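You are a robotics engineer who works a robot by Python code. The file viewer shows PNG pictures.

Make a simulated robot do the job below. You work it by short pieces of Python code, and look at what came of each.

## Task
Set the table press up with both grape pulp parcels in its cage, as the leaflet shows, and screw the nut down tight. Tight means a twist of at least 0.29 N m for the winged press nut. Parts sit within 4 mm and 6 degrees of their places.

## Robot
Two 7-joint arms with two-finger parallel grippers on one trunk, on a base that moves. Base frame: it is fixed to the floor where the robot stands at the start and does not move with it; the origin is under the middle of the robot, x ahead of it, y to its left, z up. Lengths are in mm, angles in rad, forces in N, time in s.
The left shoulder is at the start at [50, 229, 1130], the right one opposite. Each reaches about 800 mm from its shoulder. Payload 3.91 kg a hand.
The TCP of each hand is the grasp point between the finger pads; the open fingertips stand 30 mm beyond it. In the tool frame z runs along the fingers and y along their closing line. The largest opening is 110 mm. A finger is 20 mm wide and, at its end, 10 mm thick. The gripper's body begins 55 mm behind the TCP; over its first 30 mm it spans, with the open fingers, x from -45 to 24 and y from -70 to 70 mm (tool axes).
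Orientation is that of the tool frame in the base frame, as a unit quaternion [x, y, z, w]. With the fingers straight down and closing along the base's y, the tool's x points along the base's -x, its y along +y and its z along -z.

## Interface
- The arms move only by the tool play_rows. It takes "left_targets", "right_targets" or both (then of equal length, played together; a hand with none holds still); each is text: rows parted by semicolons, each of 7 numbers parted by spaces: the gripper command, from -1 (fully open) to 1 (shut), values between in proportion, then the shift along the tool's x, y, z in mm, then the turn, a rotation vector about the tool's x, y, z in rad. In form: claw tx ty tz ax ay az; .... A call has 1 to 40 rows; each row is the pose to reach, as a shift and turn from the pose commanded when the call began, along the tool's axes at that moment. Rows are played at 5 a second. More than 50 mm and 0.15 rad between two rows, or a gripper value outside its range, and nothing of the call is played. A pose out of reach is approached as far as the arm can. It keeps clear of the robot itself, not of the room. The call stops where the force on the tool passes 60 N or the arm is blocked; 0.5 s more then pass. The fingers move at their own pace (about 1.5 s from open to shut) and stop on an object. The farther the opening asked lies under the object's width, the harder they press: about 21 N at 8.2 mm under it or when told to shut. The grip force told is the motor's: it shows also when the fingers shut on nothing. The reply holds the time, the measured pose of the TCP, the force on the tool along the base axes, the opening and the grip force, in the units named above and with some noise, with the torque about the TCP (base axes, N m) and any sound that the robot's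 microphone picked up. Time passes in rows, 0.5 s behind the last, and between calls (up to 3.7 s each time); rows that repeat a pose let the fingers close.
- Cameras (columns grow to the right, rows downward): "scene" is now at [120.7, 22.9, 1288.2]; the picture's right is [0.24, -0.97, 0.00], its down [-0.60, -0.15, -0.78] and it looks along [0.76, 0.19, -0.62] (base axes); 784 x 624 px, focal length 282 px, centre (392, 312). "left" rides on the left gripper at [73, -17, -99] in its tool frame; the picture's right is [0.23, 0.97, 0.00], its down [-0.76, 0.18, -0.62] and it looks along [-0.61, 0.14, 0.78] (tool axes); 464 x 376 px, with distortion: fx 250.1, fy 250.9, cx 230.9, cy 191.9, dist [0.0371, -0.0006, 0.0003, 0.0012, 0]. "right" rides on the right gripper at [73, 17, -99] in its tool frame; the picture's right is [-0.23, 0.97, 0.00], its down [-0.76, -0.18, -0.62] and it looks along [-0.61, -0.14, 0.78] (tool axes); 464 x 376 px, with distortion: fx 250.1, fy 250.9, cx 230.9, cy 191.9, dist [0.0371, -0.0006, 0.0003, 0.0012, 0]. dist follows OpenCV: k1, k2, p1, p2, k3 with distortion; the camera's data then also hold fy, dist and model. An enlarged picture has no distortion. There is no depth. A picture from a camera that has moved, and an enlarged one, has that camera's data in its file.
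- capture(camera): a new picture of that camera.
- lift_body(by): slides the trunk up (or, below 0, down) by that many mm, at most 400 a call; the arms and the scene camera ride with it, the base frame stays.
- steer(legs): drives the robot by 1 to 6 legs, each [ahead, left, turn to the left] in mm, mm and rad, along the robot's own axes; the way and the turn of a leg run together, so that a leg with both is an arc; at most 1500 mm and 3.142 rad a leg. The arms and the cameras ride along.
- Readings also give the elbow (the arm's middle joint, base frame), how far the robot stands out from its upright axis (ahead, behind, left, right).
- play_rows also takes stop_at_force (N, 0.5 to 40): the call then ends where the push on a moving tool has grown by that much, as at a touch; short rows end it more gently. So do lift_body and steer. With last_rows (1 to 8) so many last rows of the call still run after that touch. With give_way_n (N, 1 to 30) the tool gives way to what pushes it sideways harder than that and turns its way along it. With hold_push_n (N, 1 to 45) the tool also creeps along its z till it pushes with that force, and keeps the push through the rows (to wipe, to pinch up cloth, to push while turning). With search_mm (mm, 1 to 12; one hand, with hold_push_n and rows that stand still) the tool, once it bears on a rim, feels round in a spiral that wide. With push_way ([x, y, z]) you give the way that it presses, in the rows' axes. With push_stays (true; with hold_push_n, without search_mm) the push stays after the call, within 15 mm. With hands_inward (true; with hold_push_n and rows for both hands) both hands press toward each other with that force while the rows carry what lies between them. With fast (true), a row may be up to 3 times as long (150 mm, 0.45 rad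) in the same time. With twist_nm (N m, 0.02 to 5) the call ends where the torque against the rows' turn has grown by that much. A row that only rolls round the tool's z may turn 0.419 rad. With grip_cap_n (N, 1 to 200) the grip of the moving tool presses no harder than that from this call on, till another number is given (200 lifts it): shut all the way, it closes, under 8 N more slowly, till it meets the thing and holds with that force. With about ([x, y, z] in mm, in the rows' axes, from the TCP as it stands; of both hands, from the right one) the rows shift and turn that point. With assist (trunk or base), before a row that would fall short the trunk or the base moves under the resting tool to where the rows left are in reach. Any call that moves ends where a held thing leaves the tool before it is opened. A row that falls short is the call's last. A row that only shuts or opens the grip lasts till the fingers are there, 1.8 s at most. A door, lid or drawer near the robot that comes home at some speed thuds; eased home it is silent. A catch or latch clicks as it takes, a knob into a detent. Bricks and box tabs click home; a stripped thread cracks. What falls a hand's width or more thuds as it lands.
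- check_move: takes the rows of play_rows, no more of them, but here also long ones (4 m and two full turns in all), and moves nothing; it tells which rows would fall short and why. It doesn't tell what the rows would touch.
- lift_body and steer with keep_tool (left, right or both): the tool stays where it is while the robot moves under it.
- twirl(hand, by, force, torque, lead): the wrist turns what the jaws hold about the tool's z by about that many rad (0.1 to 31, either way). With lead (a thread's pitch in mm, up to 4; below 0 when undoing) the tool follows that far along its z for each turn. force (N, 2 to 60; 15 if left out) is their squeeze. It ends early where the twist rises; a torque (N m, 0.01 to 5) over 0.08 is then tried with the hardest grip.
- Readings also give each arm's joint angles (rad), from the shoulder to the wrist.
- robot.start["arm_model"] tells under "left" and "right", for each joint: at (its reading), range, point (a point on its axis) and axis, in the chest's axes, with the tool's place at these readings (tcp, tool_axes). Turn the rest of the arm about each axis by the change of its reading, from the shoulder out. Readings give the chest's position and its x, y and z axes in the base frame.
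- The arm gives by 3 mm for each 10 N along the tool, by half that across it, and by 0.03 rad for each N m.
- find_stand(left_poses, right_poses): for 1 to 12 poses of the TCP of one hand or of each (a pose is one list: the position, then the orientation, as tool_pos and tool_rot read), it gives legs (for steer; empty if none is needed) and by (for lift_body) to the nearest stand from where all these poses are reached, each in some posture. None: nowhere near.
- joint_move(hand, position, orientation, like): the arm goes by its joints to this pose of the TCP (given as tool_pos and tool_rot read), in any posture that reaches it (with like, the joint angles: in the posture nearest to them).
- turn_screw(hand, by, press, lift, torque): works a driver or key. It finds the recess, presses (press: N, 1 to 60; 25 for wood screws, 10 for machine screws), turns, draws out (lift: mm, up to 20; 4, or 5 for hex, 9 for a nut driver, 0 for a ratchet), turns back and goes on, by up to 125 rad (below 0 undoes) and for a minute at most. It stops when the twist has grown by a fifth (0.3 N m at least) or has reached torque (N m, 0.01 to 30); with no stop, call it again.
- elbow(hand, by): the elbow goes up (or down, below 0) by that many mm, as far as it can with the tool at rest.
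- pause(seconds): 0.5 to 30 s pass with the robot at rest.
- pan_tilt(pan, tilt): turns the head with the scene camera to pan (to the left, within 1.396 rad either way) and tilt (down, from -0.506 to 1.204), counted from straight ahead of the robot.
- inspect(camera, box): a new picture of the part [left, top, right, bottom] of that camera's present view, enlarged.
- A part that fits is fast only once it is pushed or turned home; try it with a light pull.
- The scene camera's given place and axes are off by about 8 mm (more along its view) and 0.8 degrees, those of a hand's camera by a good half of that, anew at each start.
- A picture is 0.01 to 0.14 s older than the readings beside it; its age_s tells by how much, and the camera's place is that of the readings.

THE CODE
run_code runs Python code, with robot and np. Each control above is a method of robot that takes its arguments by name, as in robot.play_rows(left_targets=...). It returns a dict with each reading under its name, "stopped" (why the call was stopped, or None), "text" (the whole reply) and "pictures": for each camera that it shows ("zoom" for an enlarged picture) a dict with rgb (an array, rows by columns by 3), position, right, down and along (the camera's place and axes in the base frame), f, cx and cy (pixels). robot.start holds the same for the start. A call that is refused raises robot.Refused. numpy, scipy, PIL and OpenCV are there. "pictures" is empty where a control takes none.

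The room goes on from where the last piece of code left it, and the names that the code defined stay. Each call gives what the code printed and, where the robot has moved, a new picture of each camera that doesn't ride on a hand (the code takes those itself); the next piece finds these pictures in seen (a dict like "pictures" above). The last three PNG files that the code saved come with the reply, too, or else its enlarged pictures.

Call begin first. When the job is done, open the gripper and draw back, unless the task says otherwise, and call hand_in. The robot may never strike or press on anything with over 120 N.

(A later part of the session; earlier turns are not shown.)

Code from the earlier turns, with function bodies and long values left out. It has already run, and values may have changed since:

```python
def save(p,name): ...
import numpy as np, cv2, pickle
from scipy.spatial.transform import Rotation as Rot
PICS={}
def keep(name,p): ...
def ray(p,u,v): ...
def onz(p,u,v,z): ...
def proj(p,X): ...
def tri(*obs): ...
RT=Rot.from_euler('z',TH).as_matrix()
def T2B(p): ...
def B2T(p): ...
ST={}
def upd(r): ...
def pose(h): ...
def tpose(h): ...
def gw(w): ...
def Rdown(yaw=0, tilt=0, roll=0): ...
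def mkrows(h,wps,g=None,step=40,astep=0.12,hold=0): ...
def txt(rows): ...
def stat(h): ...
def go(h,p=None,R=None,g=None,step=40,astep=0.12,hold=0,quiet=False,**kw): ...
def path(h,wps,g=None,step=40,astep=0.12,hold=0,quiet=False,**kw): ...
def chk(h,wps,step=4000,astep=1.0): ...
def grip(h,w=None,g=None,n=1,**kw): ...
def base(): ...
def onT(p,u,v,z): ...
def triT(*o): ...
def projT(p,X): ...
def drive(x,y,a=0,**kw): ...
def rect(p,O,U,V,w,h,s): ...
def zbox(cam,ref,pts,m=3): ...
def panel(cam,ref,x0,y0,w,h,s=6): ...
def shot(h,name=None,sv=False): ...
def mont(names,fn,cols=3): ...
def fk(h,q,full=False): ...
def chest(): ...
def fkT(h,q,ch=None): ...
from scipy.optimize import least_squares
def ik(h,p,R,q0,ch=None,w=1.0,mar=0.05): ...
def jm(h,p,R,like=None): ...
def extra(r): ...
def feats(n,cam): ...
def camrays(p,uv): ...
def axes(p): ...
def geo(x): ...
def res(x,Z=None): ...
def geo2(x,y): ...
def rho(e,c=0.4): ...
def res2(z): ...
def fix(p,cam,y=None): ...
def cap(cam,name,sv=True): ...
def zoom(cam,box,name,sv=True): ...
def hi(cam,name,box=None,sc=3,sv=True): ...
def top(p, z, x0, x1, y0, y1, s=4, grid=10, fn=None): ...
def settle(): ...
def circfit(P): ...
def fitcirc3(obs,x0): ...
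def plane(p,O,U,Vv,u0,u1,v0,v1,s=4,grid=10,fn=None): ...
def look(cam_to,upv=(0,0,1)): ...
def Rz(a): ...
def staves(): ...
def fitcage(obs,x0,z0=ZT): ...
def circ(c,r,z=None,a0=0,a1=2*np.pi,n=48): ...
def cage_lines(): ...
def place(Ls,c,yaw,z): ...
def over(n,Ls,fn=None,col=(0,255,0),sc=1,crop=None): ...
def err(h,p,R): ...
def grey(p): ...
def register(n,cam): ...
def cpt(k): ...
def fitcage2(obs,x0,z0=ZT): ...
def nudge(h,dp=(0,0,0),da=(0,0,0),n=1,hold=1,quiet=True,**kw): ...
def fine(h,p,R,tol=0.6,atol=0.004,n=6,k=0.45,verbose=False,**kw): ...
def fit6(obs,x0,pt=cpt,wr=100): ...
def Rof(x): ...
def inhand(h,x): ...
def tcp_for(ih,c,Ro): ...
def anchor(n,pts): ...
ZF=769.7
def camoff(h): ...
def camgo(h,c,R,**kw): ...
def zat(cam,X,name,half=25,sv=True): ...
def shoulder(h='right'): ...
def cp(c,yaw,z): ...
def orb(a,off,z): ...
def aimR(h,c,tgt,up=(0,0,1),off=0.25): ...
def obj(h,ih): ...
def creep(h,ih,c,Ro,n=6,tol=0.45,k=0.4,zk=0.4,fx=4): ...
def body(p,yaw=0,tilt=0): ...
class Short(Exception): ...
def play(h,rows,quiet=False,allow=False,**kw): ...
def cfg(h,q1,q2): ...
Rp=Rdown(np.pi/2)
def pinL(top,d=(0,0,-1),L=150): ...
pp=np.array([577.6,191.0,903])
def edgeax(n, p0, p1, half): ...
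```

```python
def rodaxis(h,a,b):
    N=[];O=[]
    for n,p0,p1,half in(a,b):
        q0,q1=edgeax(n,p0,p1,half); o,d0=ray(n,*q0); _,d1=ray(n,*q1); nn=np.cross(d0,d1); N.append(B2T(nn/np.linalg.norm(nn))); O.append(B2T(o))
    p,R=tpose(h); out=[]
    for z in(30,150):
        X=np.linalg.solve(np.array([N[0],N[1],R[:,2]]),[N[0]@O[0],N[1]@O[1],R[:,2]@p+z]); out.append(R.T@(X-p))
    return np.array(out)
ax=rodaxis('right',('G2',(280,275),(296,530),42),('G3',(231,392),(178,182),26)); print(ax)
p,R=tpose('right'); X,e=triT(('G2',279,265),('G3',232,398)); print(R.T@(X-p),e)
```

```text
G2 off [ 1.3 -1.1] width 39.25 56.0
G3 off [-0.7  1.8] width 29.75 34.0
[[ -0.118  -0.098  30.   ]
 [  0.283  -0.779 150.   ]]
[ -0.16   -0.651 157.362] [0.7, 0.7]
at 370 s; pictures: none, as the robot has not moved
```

```python
ZE=ZF+135
print(onT('E2',241,194,ZE),onT('E1',235,193,ZE))
def pin_ih(ax):
    d=ax[1]-ax[0]; d/=np.linalg.norm(d); tip=ax[0]+d*129
    return tip,Rot.from_rotvec(np.cross([0,0,1],d)).as_matrix()
IP=pin_ih(ax)
HR=np.array([892.5,-188.1]); 
p,R=tcp_for(IP,[*HR,ZE+45],Rp)
path('right',[([680,100,1110],Rp),([730,-150,1110],Rp),([800,-215,1110],Rp),(p,R)],step=25,hold=1)
p,R=tcp_for(IP,[*HR,ZE+6],Rp); go('right',p,R,step=8,hold=1); fine('right',p,R); base()
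hi('right','G2',(195,60,275,140),sc=6); hi('scene','G3',(485,260,555,330),sc=6)
def tipT(h,ip):
    p,R=tpose(h); return p+R@ip[0]
t=tipT('right',IP); print(t); Ls=[circ([*HR,ZE],6.25),circ([*HR,ZE],10.5),circ(t,3.9)]
mont([over('G2',Ls,sc=1.5),over('G3',Ls,sc=1.5)],'m.png',2)
```

```text
[ 891.394 -188.4    904.7  ] [889.488  44.262 904.7  ]
right t 375.5 p [ 894.9 -185.4 1108.9] z [-0.009 -0.005 -1.   ] yaw 1.575 w 17.1 gf 21.4 F [-0.1  0.6 -0.2] M [-0.01 -0.02  0.03] stop: None
right t 376.8 p [ 892.3 -188.5 1070. ] z [-0.008  0.004 -1.   ] yaw 1.575 w 17.1 gf 21.3 F [ 0.   0.2 -1.2] M [ 0.01 -0.05 -0.04] stop: None
  fine right 1 err [ 0.2  0.2 -0.1] [-0.    -0.003 -0.002] F [-0.   0.3 -0.6] M [-0.   -0.01 -0.02]
base T [302.2  90.1] hd 0.001 chest z 1145.9 out [650.0, 295.0, 572.0, 437.0] travel [-365.0, 138.0] elb [ 455.  604. 1210.] [ 616. -286. 1202.]
[ 891.932 -188.303  910.801]
at 377 s; pictures: scene, G2.png, G3.png, m.png
```

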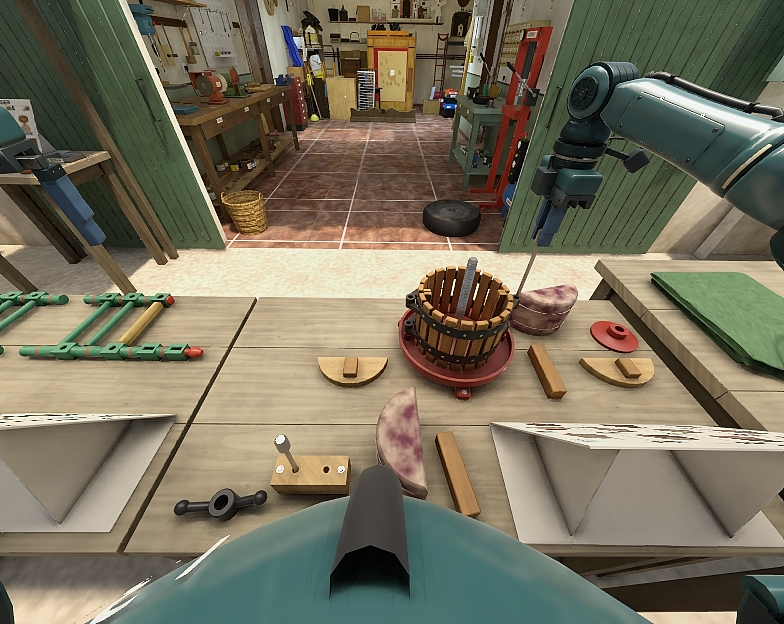

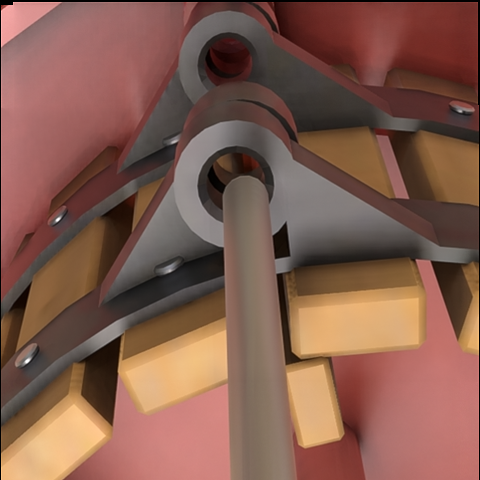

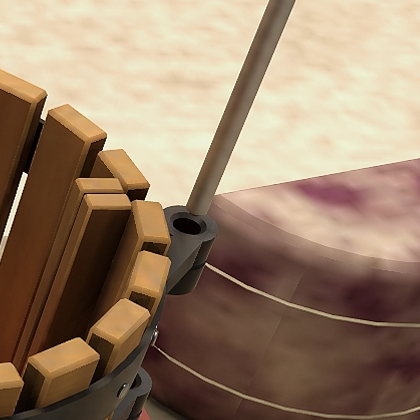

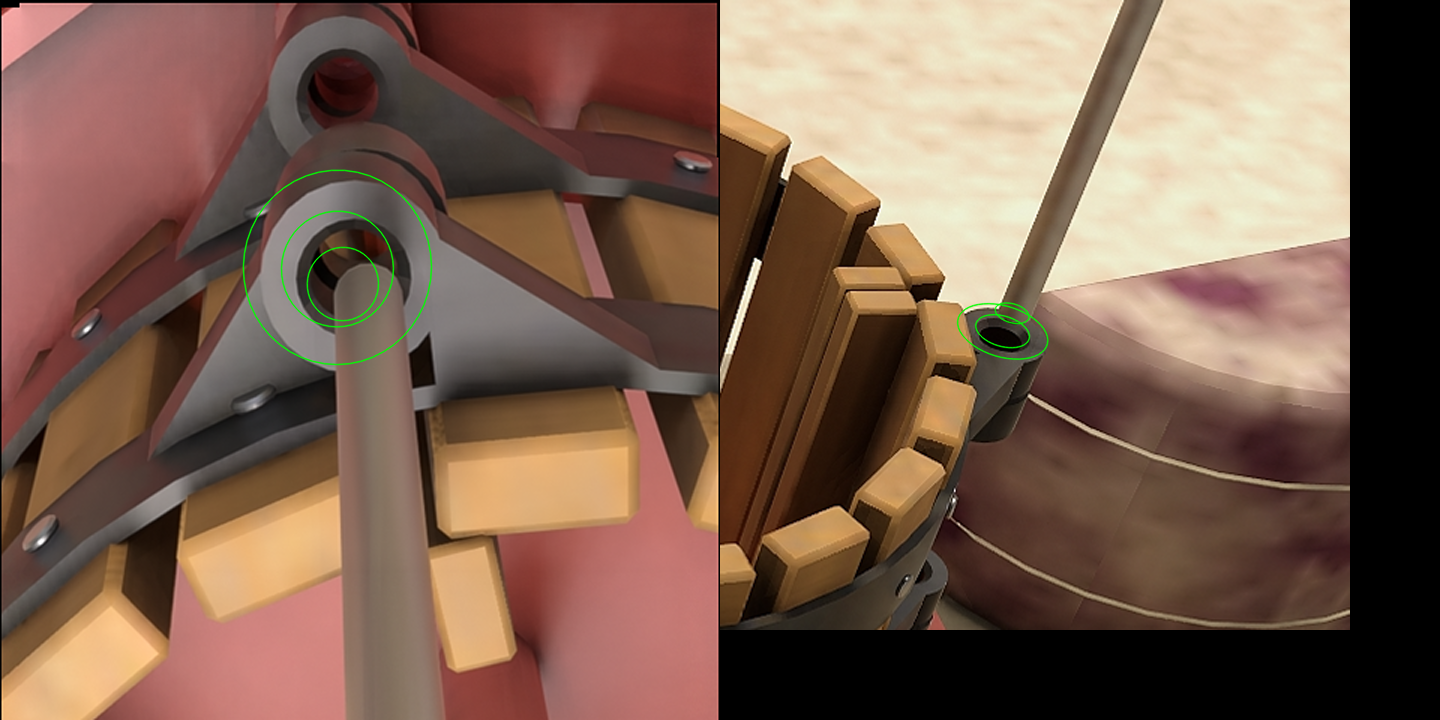

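```python
def rel(h):
    q=robot.capture(camera=h)['pictures'][h]; p,R=pose(h); return R.T@(q['position']-p),R.T@q['along'],R.T@q['right']
print(ST['right_tool_pos'],ST['right_tool_rot']); print(rel('right')); print(rel('right'))
r=robot.capture(camera='right'); print(r.keys())
settle(); print(ST['right_tool_pos'],ST['right_tool_rot']); print(rel('right')); print(tipT('right',IP))
```

```text
[912.0, -13.9, 1069.8] [0.773, -0.635, -0.004, 0.002]
(array([ 72.361,  19.167, -97.911]), array([-0.609, -0.142,  0.78 ]), array([-0.226,  0.974,  0.   ]))
(array([ 72.361,  19.167, -97.911]), array([-0.609, -0.142,  0.78 ]), array([-0.226,  0.974,  0.   ]))
dict_keys(['stopped', 'text', 'taken', 'pictures'])
[912.0, -13.9, 1069.6] [0.773, -0.634, -0.004, 0.002]
(array([ 72.332,  19.28 , -97.91 ]), array([-0.609, -0.142,  0.78 ]), array([-0.228,  0.974, -0.   ]))
[ 891.931 -188.302  910.601]
at 378 s; pictures: scene
```

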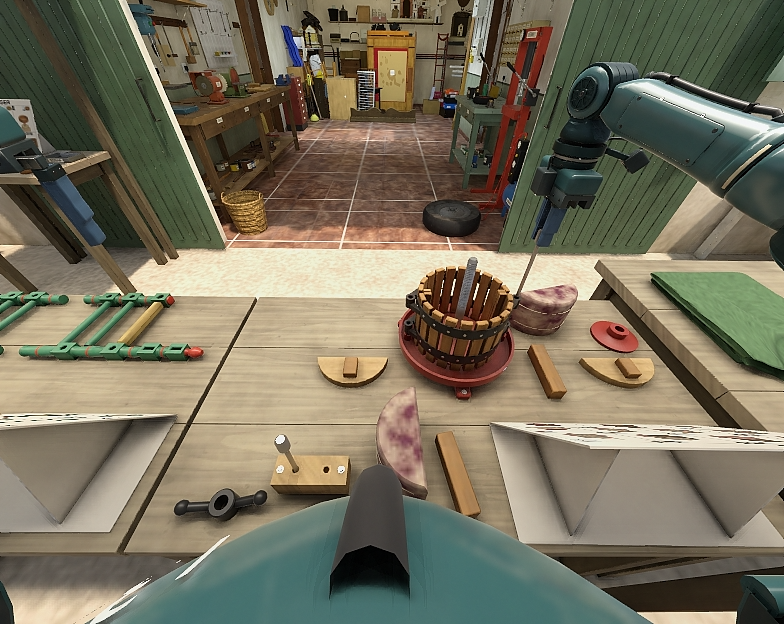

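```python
nudge('right',[0,0,15],n=2)
def campose(h):
    q=robot.capture(camera=h)['pictures'][h]; return B2T(q['position']),RT.T@axes(q)
log=[]
for d in [(0,0,0),(2,0,0),(2,0,0),(-2,0,0),(-2,0,0),(0,2,0),(0,-2,0),(0,0,2),(0,0,-2),(0,0,0)]:
    nudge('right',d,hold=2); c,A=campose('right'); p,R=tpose('right'); P,Rq,_=fkT('right',ST['right_joint angles'])
    log.append(np.r_[d,p,c,P]); 
log=np.array(log); cum=np.cumsum(log[:,:3],0)
for k,nm in enumerate(['reading','camera','fk']):
    e=log[:,3+3*k:6+3*k]-cum; print(nm,(e-e.mean(0)).std(0)); print((e-e.mean(0)).round(1).T)
```

```text
reading [1.104 0.606 0.465]
[[-2.5  0.  -0.2  1.3  1.   0.8  1.2 -0.4 -0.6 -0.6]
 [ 0.5  0.9  0.5 -0.4 -0.9  0.1 -0.2  0.7 -0.7 -0.7]
 [-0.1  0.   0.2  0.1 -0.2 -0.3 -1.  -0.3  0.8  0.5]]
camera [0.763 0.657 0.615]
[[-1.3  0.  -0.3  0.8  0.9  0.4  1.2 -0.6 -0.6 -0.5]
 [ 0.7 -0.4  1.   0.4 -0.6  0.1  0.   0.6 -1.  -0.9]
 [-0.5  0.6  0.9 -0.2  0.6  0.3  0.1  0.1 -0.8 -1.1]]
fk [0.636 0.372 0.729]
[[-1.5 -0.4  0.4  0.9  0.2  0.5  0.5 -0.1 -0.4 -0.2]
 [-0.   0.5  0.4  0.2 -0.2 -0.7 -0.   0.4 -0.  -0.5]
 [ 0.2  0.7  1.1 -0.8 -0.5 -0.3 -1.3 -0.2  0.5  0.6]]
at 386 s; pictures: scene
```

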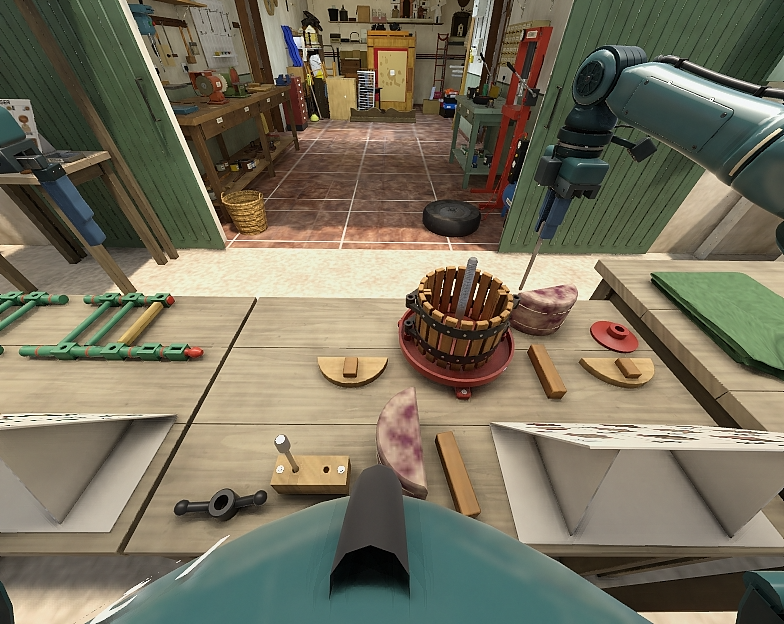

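```python
nudge('right',[1.0,-0.3,-19],n=4,hold=2,stop_at_force=2,quiet=False)
hi('right','G2',(195,60,275,140),sc=6,sv=False); hi('scene','G3',(485,260,555,330),sc=6,sv=False)
mont([over('G2',[],sc=1.5),over('G3',[],sc=1.5)],'m.png',2)
```

```text
right t 387.5 p [ 893.4 -188.3 1064.9] z [-0.008  0.004 -1.   ] yaw 1.575 w 16.8 gf 21.6 F [ 0.6 -0.  -0.5] M [ 0.03 -0.02 -0.02] stop: None
at 388 s; pictures: scene, m.png
```

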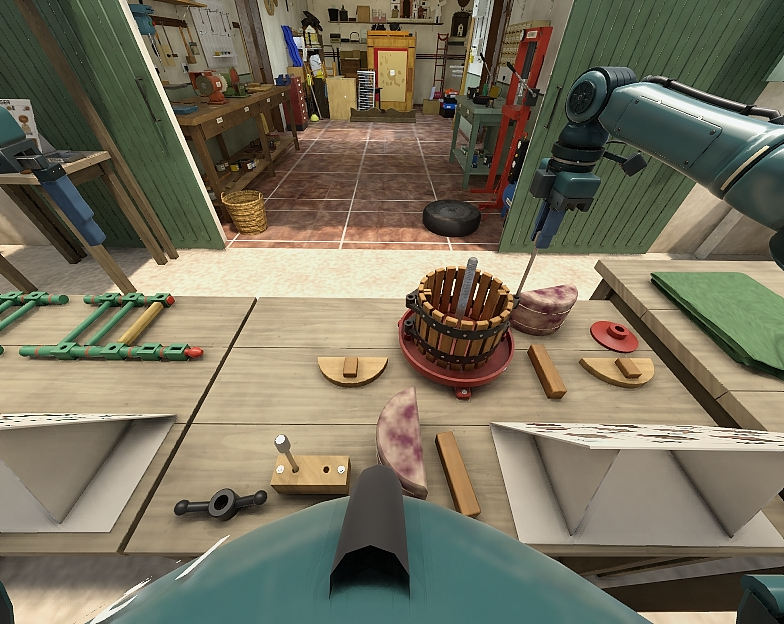

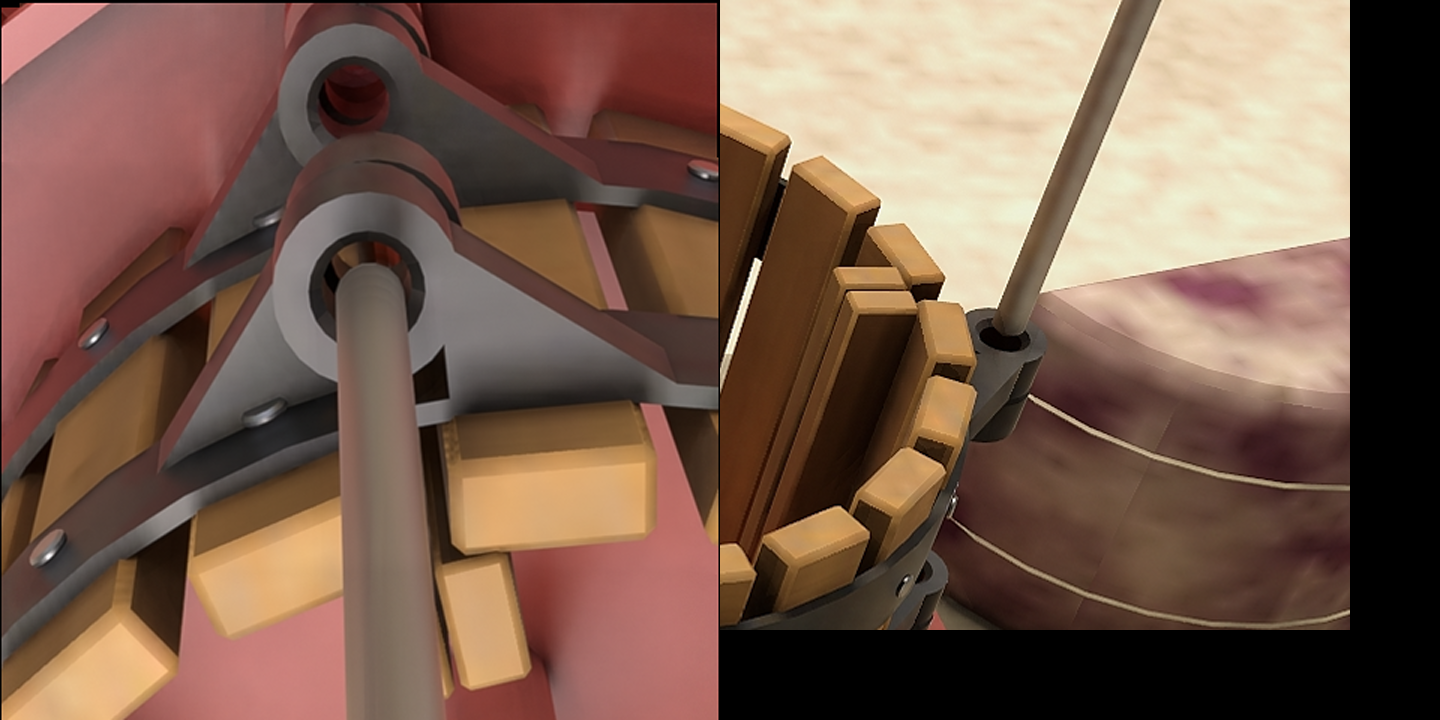

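```python
nudge('right',[-0.9,0,0],[0,-0.007,0],hold=1)
def feed(h,dist,seg=15,f=5,fl=4):
    done=0
    while done<dist-1e-6:
        d=min(seg,dist-done); r=nudge(h,[0,0,-d],n=max(1,int(np.ceil(d/3))),hold=2,stop_at_force=f); done+=d
        Fm=B2T(ST.get(h+'_mean force') if 'mean force' in r['text'] else ST[h+'_ft_force']); print(round(done),tpose(h)[0].round(1),Fm.round(1),B2T(ST[h+'_torque']).round(2))
        if r['stopped'] or np.linalg.norm(Fm[:2])>fl: return False
    return True
feed('right',72,seg=12)
hi('right','G2',(185,40,295,150),sc=5,sv=False); hi('scene','G3',(485,270,555,360),sc=6,sv=False)
mont([over('G2',[],sc=1.3),over('G3',[],sc=1.3)],'m.png',2)
```

```text
12 [ 892.7 -189.  1055.4] [ 0.1  0.1 -0.7] [0.04 0.02 0.  ]
24 [ 894.2 -189.2 1043.3] [-1.   0.7 -0.7] [0.16 0.05 0.  ]
36 [ 893.  -189.1 1029.9] [-0.4  0.  -1.3] [0.05 0.   0.  ]
48 [ 893.1 -188.4 1018.2] [-0.   1.  -0.8] [0.07 0.03 0.02]
60 [ 893.7 -189.  1006.9] [-0.7  0.4 -0.7] [0.09 0.05 0.01]
72 [ 893.6 -189.9  993.1] [-0.5  1.1 -0.7] [ 0.13 -0.01  0.01]
at 396 s; pictures: scene, m.png
```

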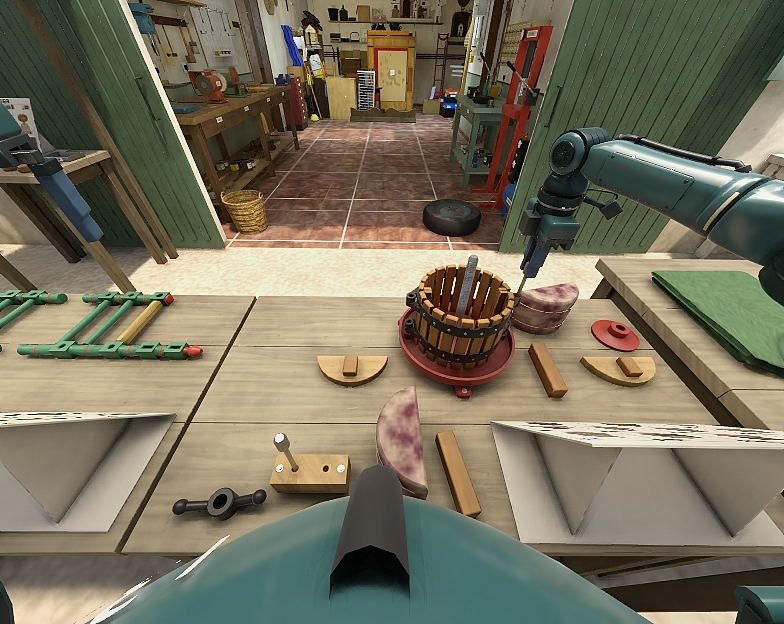

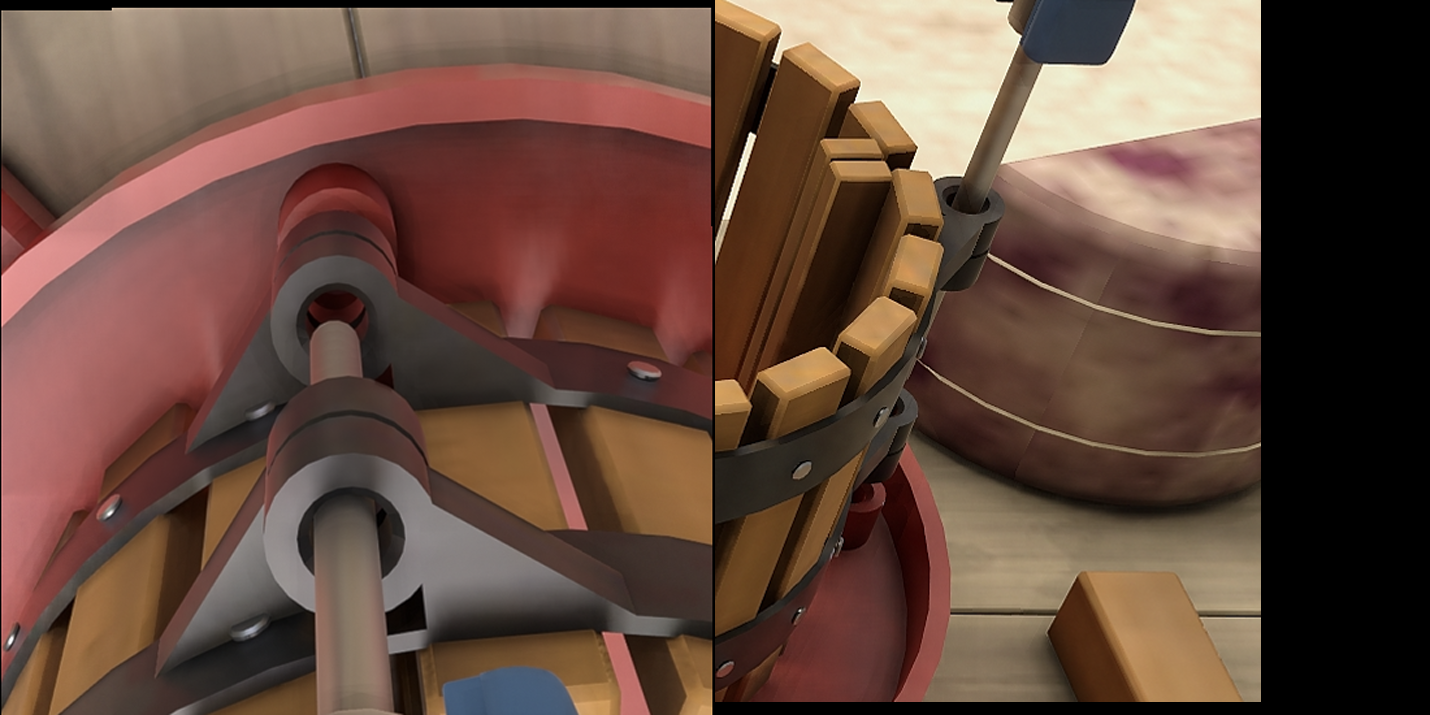

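```python
nudge('right',[-0.4,0.7,0],hold=1)
ok=feed('right',48,seg=12)
if ok: feed('right',12,seg=2,f=3)
hi('right','G2',(160,40,320,200),sc=4,sv=False); hi('scene','G3',(485,270,555,360),sc=6,sv=False)
mont([over('G2',[],sc=1.1),over('G3',[],sc=1.3)],'m.png',2)
```

```text
12 [ 893.9 -187.7  982. ] [ 0.   0.1 -1. ] [ 0.02 -0.01 -0.02]
24 [ 893.  -188.   971.4] [-0.1 -0.5 -1.1] [-0.01  0.01  0.  ]
36 [ 893.8 -188.7  958. ] [-0.2  0.2 -0.8] [ 0.    0.   -0.01]
48 [ 893.9 -186.9  946.7] [-0.3  0.3 -0.6] [0.01 0.03 0.  ]
2 [ 893.9 -186.9  943.8] [ 0.1 -0.2 -1. ] [-0.   -0.01  0.  ]
4 [ 893.7 -188.   942.1] [ 0.  -0.1 -0.8] [-0.06  0.1   0.01]
6 [ 893.2 -187.7  939.6] [ 0.1 -0.2 -1.4] [ 0.01 -0.01  0.02]
8 [ 892.5 -187.5  937. ] [-0.6  0.2 -0.8] [0.   0.01 0.01]
10 [ 892.9 -187.4  936.9] [-0.3 -0.3  0.7] [ 0.01  0.04 -0.01]
right t 407.6 p [ 892.9 -187.4  936.9] z [ 0.002  0.004 -1.   ] yaw 1.568 w 16.8 gf 20.6 F [-1.   0.6  0. ] M [0.   0.   0.01] stop: stopped in row 2 (right hand): the force on the tool changed by as much as was asked; the commanded pose now lies on the row's line, as far along as the tool got
  >> stopped in row 2 (right hand): the force on the tool changed by as much as was asked; the commanded pose now lies on the row's line, as far along as the tool got
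12 [ 892.9 -187.4  936.9] [-1.   0.6  0. ] [0.   0.   0.01]
at 408 s; pictures: scene, m.png
```

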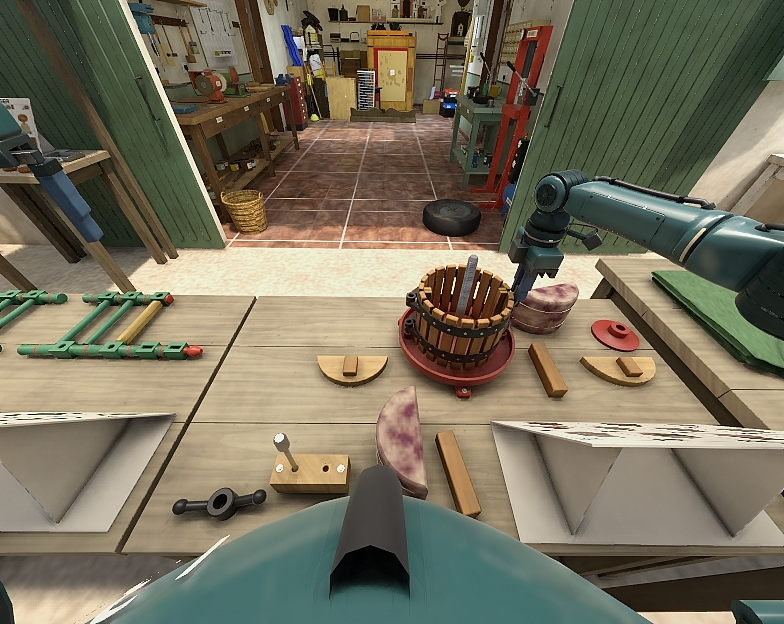

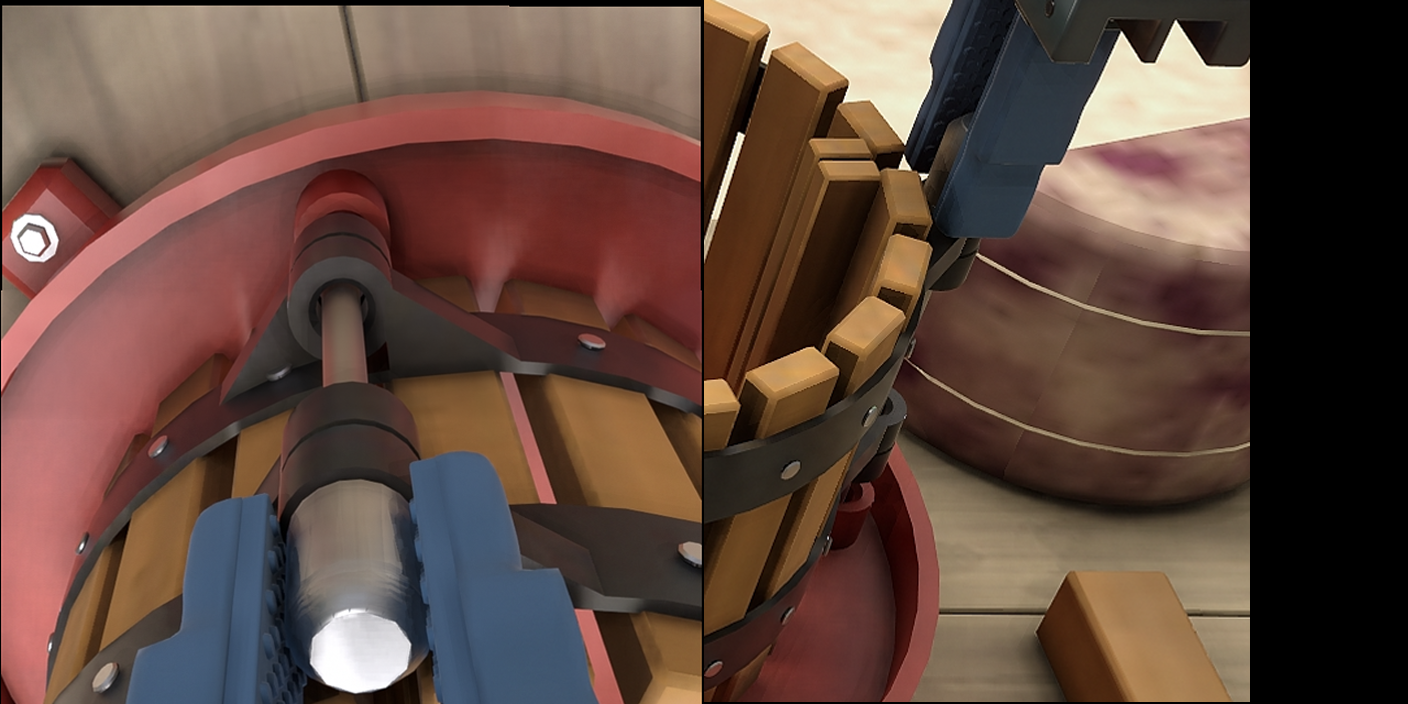

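```python
grip('right',36); nudge('right',[0,-5,130],n=8)
path('right',[([760,-100,1080],Rp),([660,120,1070],Rp),([578.5,240.3,1000],Rp),([578.5,240.3,960],Rp)],g=gw(40),step=25,hold=2); base()
hi('right','G2',(160,40,330,210),sc=4,sv=False)
over('G2',pinL([581.6,239.6,897],[-3.1,1.2,-106],106),'G2.png');
```

```text
right t 408.2 p [ 892.9 -187.4  936.9] z [ 0.002  0.004 -1.   ] yaw 1.568 w 36.1 gf 0.0 F [0.2 0.3 0.7] M [0.01 0.01 0.01] stop: None
right t 415.9 p [578.6 242.4 960.1] z [-0.001  0.002 -1.   ] yaw 1.568 w 39.9 gf 0.1 F [ 0.7 -0.1  0.5] M [0.   0.01 0.02] stop: None
base T [302.2  90.1] hd 0.001 chest z 1142.1 out [456.0, 295.0, 571.0, 295.0] travel [-362.0, 141.0] elb [ 455.  606. 1208.] [ 644.  -48. 1185.]
at 416 s; pictures: scene, G2.png
```

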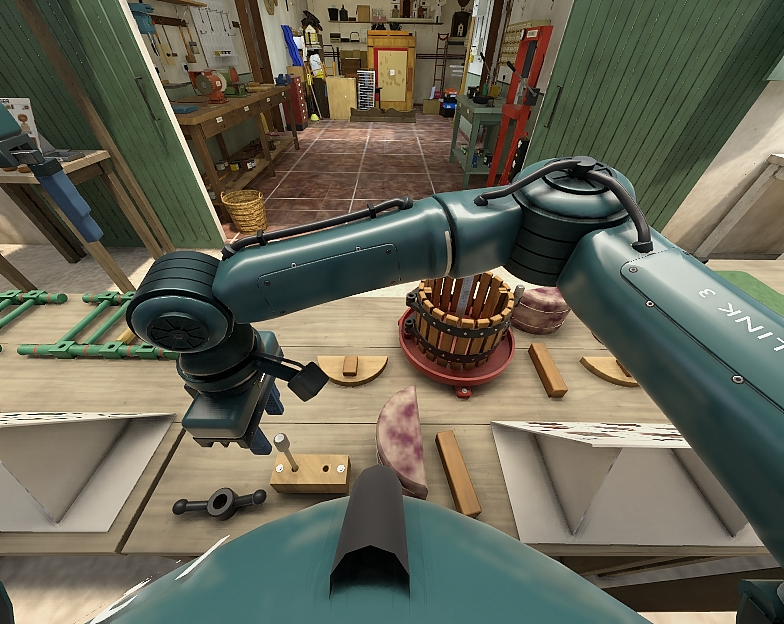

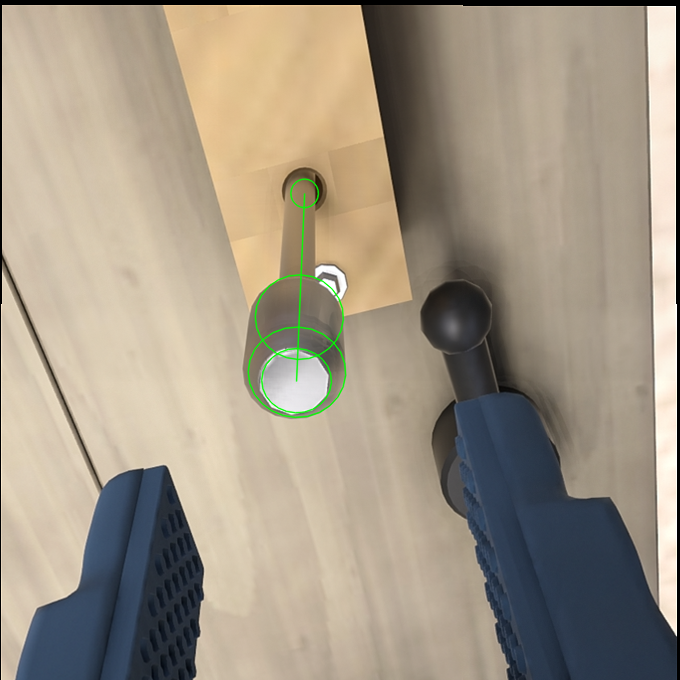

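```python
def best(h):
    p,R=tpose(h); c,A=campose(h); pc=c-R@np.array([73,-17 if h=='left' else 17,-99.]); P,Rq,_=fkT(h,ST[h+'_joint angles'])
    Rm=Rot.from_matrix(np.array([R,Rq])).mean().as_matrix()
    return (p+pc+P)/3,Rm
def goto(h,p,R,step=8,hold=1,quiet=True,**kw):
    p0,R0=best(h); d=np.array(p,float)-p0; a=Rot.from_matrix(R@R0.T).as_rotvec()
    n=int(max(1,np.ceil(np.linalg.norm(d)/step),np.ceil(np.linalg.norm(a)/0.1)))
    r=nudge(h,d,a,n=n,hold=hold,quiet=quiet,**kw); p1,R1=best(h); print('  goto',h,p1.round(1),'err',(np.array(p)-p1).round(1),Rot.from_matrix(R@R1.T).as_rotvec().round(3),'F',B2T(ST[h+'_ft_force']).round(1)); return r
pp=np.array([578.8,239.8,903])
goto('right',pp,Rp,stop_at_force=4)
grip('right',g=1); settle(); stat('right')
nudge('right',[0,0,75],n=12,stop_at_force=6,quiet=False)
go('right',[640,170,1040],Rp,step=20,hold=2); settle()
hi('right','G2',(180,40,300,200),sc=5,sv=False); hi('scene','G3',(300,340,370,420),sc=6,sv=False)
mont(['G2','G3'],'m.png',2)
```

```text
goto right [579.9 239.5 904.1] err [-1.1  0.3 -1.1] [-0.001  0.    -0.006] F [-0.1  0.  -0.4]
right t 419.4 p [581.  239.1 903.8] z [ 0.  0. -1.] yaw 1.578 w 17.0 gf 21.0 F [ 0.3 -0.2  0.3] M [0.01 0.01 0.04] stop: None
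right t 420.0 p [580.9 239.1 903.8] z [ 0.  0. -1.] yaw 1.578 w 17.0 gf 20.8 F [-0.   0.5  0.9] M [-0.02  0.    0.03] stop: None
right t 423.5 p [579.7 236.7 978.2] z [ 0.  0. -1.] yaw 1.578 w 17.0 gf 20.8 F [-0.5 -0.2  0.1] M [ 0.01  0.04 -0.02] stop: None
right t 425.3 p [ 638.8  173.3 1040.8] z [-0.003 -0.005 -1.   ] yaw 1.568 w 17.0 gf 20.9 F [ 1.3 -0.8 -1.1] M [-0.02 -0.02  0.  ] stop: None
at 426 s; pictures: scene, m.png
```

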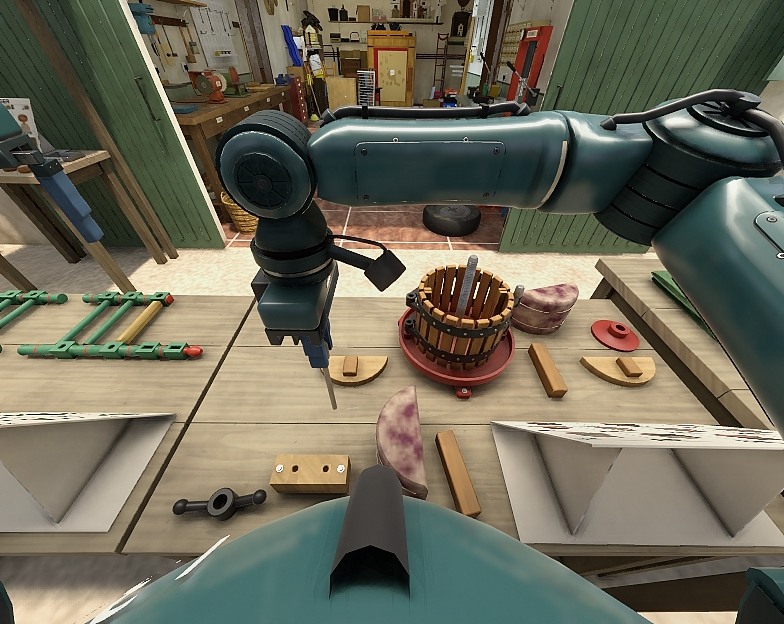

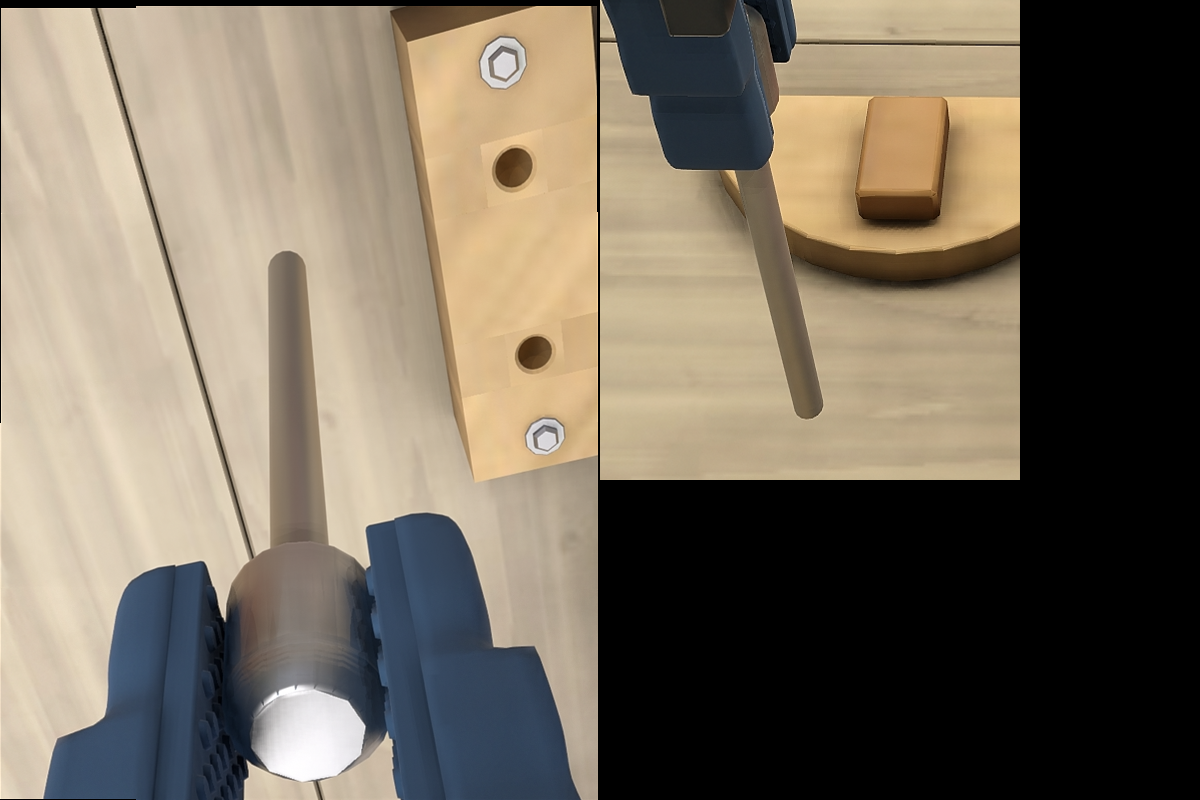

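```python
ax=rodaxis('right',('G2',(287,278),(298,525),42),('G3',(207,398),(156,180),26)); print(ax)
ax=np.array([[0.4,0,30],[0.0,0.3,150]])*0.5+ax*0.5
IP=pin_ih(ax); HL=np.array([889.6,44.0])
p,R=tcp_for(IP,[*HL,ZE+45],Rp)
path('right',[([720,130,1110],Rp),([850,100,1110],Rp),(p,R)],step=25,hold=1)
p,R=tcp_for(IP,[*HL,ZE+4],Rp); goto('right',p+[0,0,8],R); goto('right',p,R,step=3,stop_at_force=2); base()
hi('right','G2',(195,60,275,140),sc=6,sv=False); hi('scene','G3',(378,255,448,325),sc=6,sv=False)
mont([over('G2',[],sc=1.5),over('G3',[],sc=1.5)],'m.png',2)
```

```text
G2 off [ 0.2 -0.3] width 40.0 56.0
G3 off [-0.3 -1.1] width 30.0 37.0
[[  0.738   1.117  30.   ]
 [ -0.131   1.66  150.   ]]
right t 429.2 p [ 892.9   41.9 1108.1] z [ 0.006 -0.008 -1.   ] yaw 1.569 w 17.0 gf 20.8 F [-0.   0.3 -0.3] M [ 0.02 -0.02  0.  ] stop: None
  goto right [ 889.3   46.6 1075.8] err [ 0.8 -1.9 -0.1] [-0.008 -0.005  0.001] F [ 0.1 -0.3 -1.1]
  goto right [ 889.3   44.4 1066.9] err [0.8 0.4 0.8] [-0.     0.004  0.002] F [ 0.  -0.5 -1. ]
base T [302.2  90.1] hd 0.001 chest z 1140.5 out [648.0, 295.0, 571.0, 295.0] travel [-362.0, 141.0] elb [ 455.  606. 1209.] [ 652. -132. 1206.]
at 432 s; pictures: scene, m.png
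```

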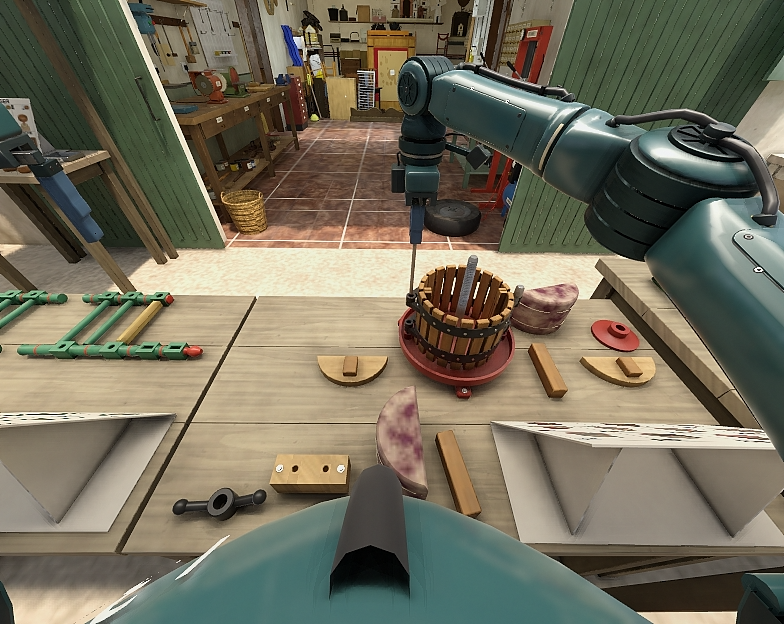

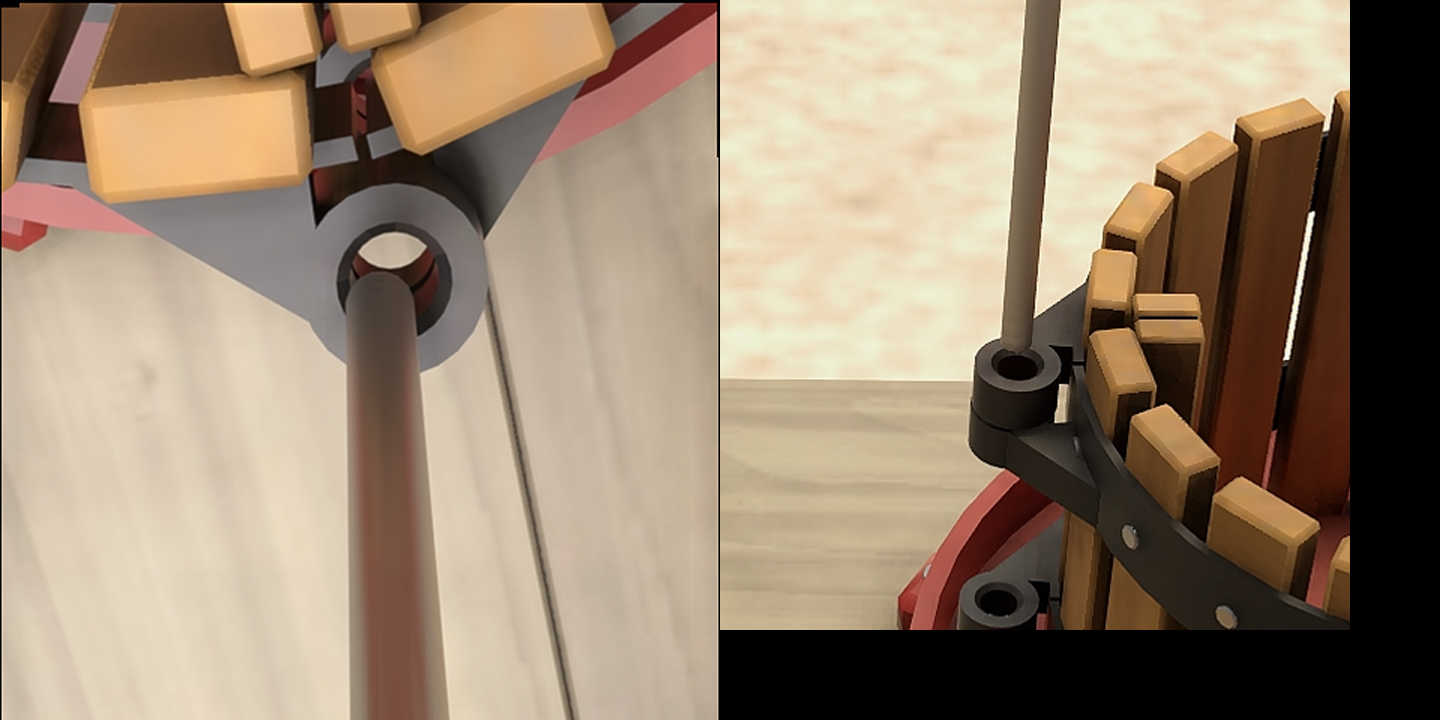

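```python
nudge('right',[-1.6,-0.6,0],hold=1)
def feed(h,dist,seg=15,f=5,fl=4,k=0.5):
    done=0; c=np.zeros(2)
    while done<dist-1e-6:
        d=min(seg,dist-done); r=nudge(h,[c[0],c[1],-d],n=max(1,int(np.ceil(d/3))),hold=2,stop_at_force=f); done+=d
        Fm=B2T(ST.get(h+'_mean force') if 'mean force' in r['text'] else ST[h+'_ft_force']); print(round(done),tpose(h)[0].round(1),Fm.round(1),B2T(ST[h+'_torque']).round(2))
        if r['stopped'] or np.linalg.norm(Fm[:2])>fl: return False
        c=np.clip(Fm[:2]*k,-0.8,0.8)*(np.abs(Fm[:2])>0.6)
    return True
ok=feed('right',120,seg=12)
if ok: feed('right',16,seg=2,f=3)
hi('scene','G3',(378,265,448,355),sc=6)
```

```text
12 [ 888.1   45.2 1055.5] [ 0.6 -0.2 -1.2] [-0.03 -0.03 -0.01]
24 [ 889.    45.8 1044.3] [ 0.1  0.4 -1.3] [-0.02  0.01  0.  ]
36 [ 888.    45.2 1031.7] [ 0.2  0.6 -0.9] [-0.05 -0.03 -0.02]
48 [ 888.6   45.  1019.7] [ 0.1 -0.1 -1. ] [-0.   -0.01  0.  ]
60 [ 888.2   45.  1008.3] [ 0.1 -0.2 -0.7] [-0.02  0.02  0.  ]
72 [888.5  43.9 995.4] [-0.4 -0.1 -1. ] [ 0.02 -0.    0.02]
84 [888.5  44.8 983.7] [-0.  -0.4 -1.3] [ 0.   -0.03 -0.03]
96 [888.4  44.9 971.2] [ 0.1 -0.  -1.1] [-0.   -0.01  0.02]
108 [887.4  44.4 959.9] [ 0.   0.4 -1.4] [ 0.01 -0.02 -0.02]
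120 [888.2  43.7 946. ] [-0.2  0.1 -0.8] [-0.01 -0.01  0.03]
2 [888.9  44.9 945. ] [ 0.2  0.3 -0.5] [0.02 0.06 0.  ]
4 [888.4  44.8 944.1] [ 0.6  0.1 -0.7] [-0.02 -0.02 -0.02]
6 [887.3  44.1 942.2] [ 0.1  0.3 -0.8] [ 0.01 -0.02  0.  ]
8 [888.5  43.9 939.6] [-0.4  0.2 -1.5] [-0.01 -0.01  0.  ]
10 [888.2  44.8 936.6] [ 0.  -0.3 -1. ] [-0.02  0.02  0.  ]
right t 451.1 p [888.   44.5 936.4] z [ 0.007 -0.005 -1.   ] yaw 1.568 w 17.2 gf 21.1 F [-0.2 -0.2  1. ] M [ 0.04  0.02 -0.04] stop: stopped in row 3 (right hand): the force on the tool changed by as much as was asked; the commanded pose now lies on the row's line, as far along as the tool got
  >> stopped in row 3 (right hand): the force on the tool changed by as much as was asked; the commanded pose now lies on the row's line, as far along as the tool got
12 [888.   44.5 936.4] [1.  0.7 1.8] [ 0.04  0.02 -0.04]
at 451 s; pictures: scene, G3.png
```

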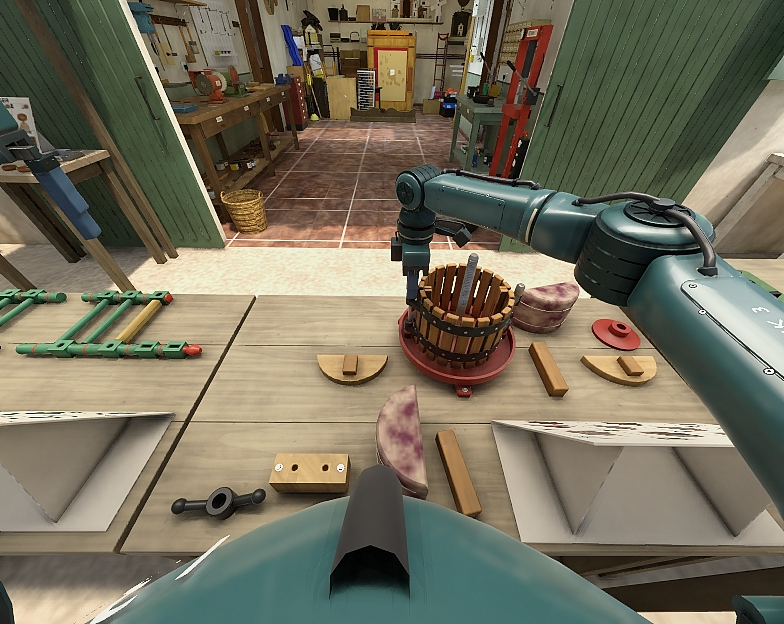

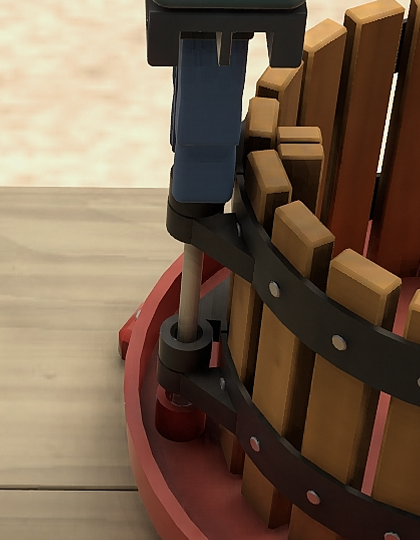

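```python
grip('right',36); nudge('right',[0,5,130],n=8)
path('right',[([760,90,1070],Rdown(1.0)),([680,70,1000],Rdown(0.0,-0.2))],g=-1,step=30,hold=2)
hi('right','K1',(0,0,400,260))
path('right',[([700,40,1000],Rdown(1.0)),([640,30,1000],Rdown(1.6,-0.1))],step=30,hold=2); base()
hi('right','K2',(60,0,464,260))
```

```text
right t 451.6 p [888.   44.6 936.4] z [ 0.007 -0.005 -1.   ] yaw 1.569 w 35.9 gf 0.0 F [-0.2 -0.7 -0.6] M [-0.01 -0.01  0.03] stop: None
right t 457.0 p [679.8  69.4 999.7] z [-0.198 -0.002 -0.98 ] yaw -0.004 w 109.8 gf 0.1 F [-0.9 -0.2 -0.4] M [ 0.    0.01 -0.01] stop: None
right t 460.6 p [ 642.3   32.1 1000.4] z [ 0.001 -0.099 -0.995] yaw 1.607 w 109.8 gf 0.1 F [ 0.4 -0.1 -0.4] M [-0.02  0.01  0.03] stop: None
base T [302.2  90. ] hd 0.001 chest z 1141.2 out [456.0, 295.0, 571.0, 397.0] travel [-358.0, 145.0] elb [ 455.  605. 1210.] [ 634. -248. 1207.]
at 461 s; pictures: scene, K1.png, K2.png
```

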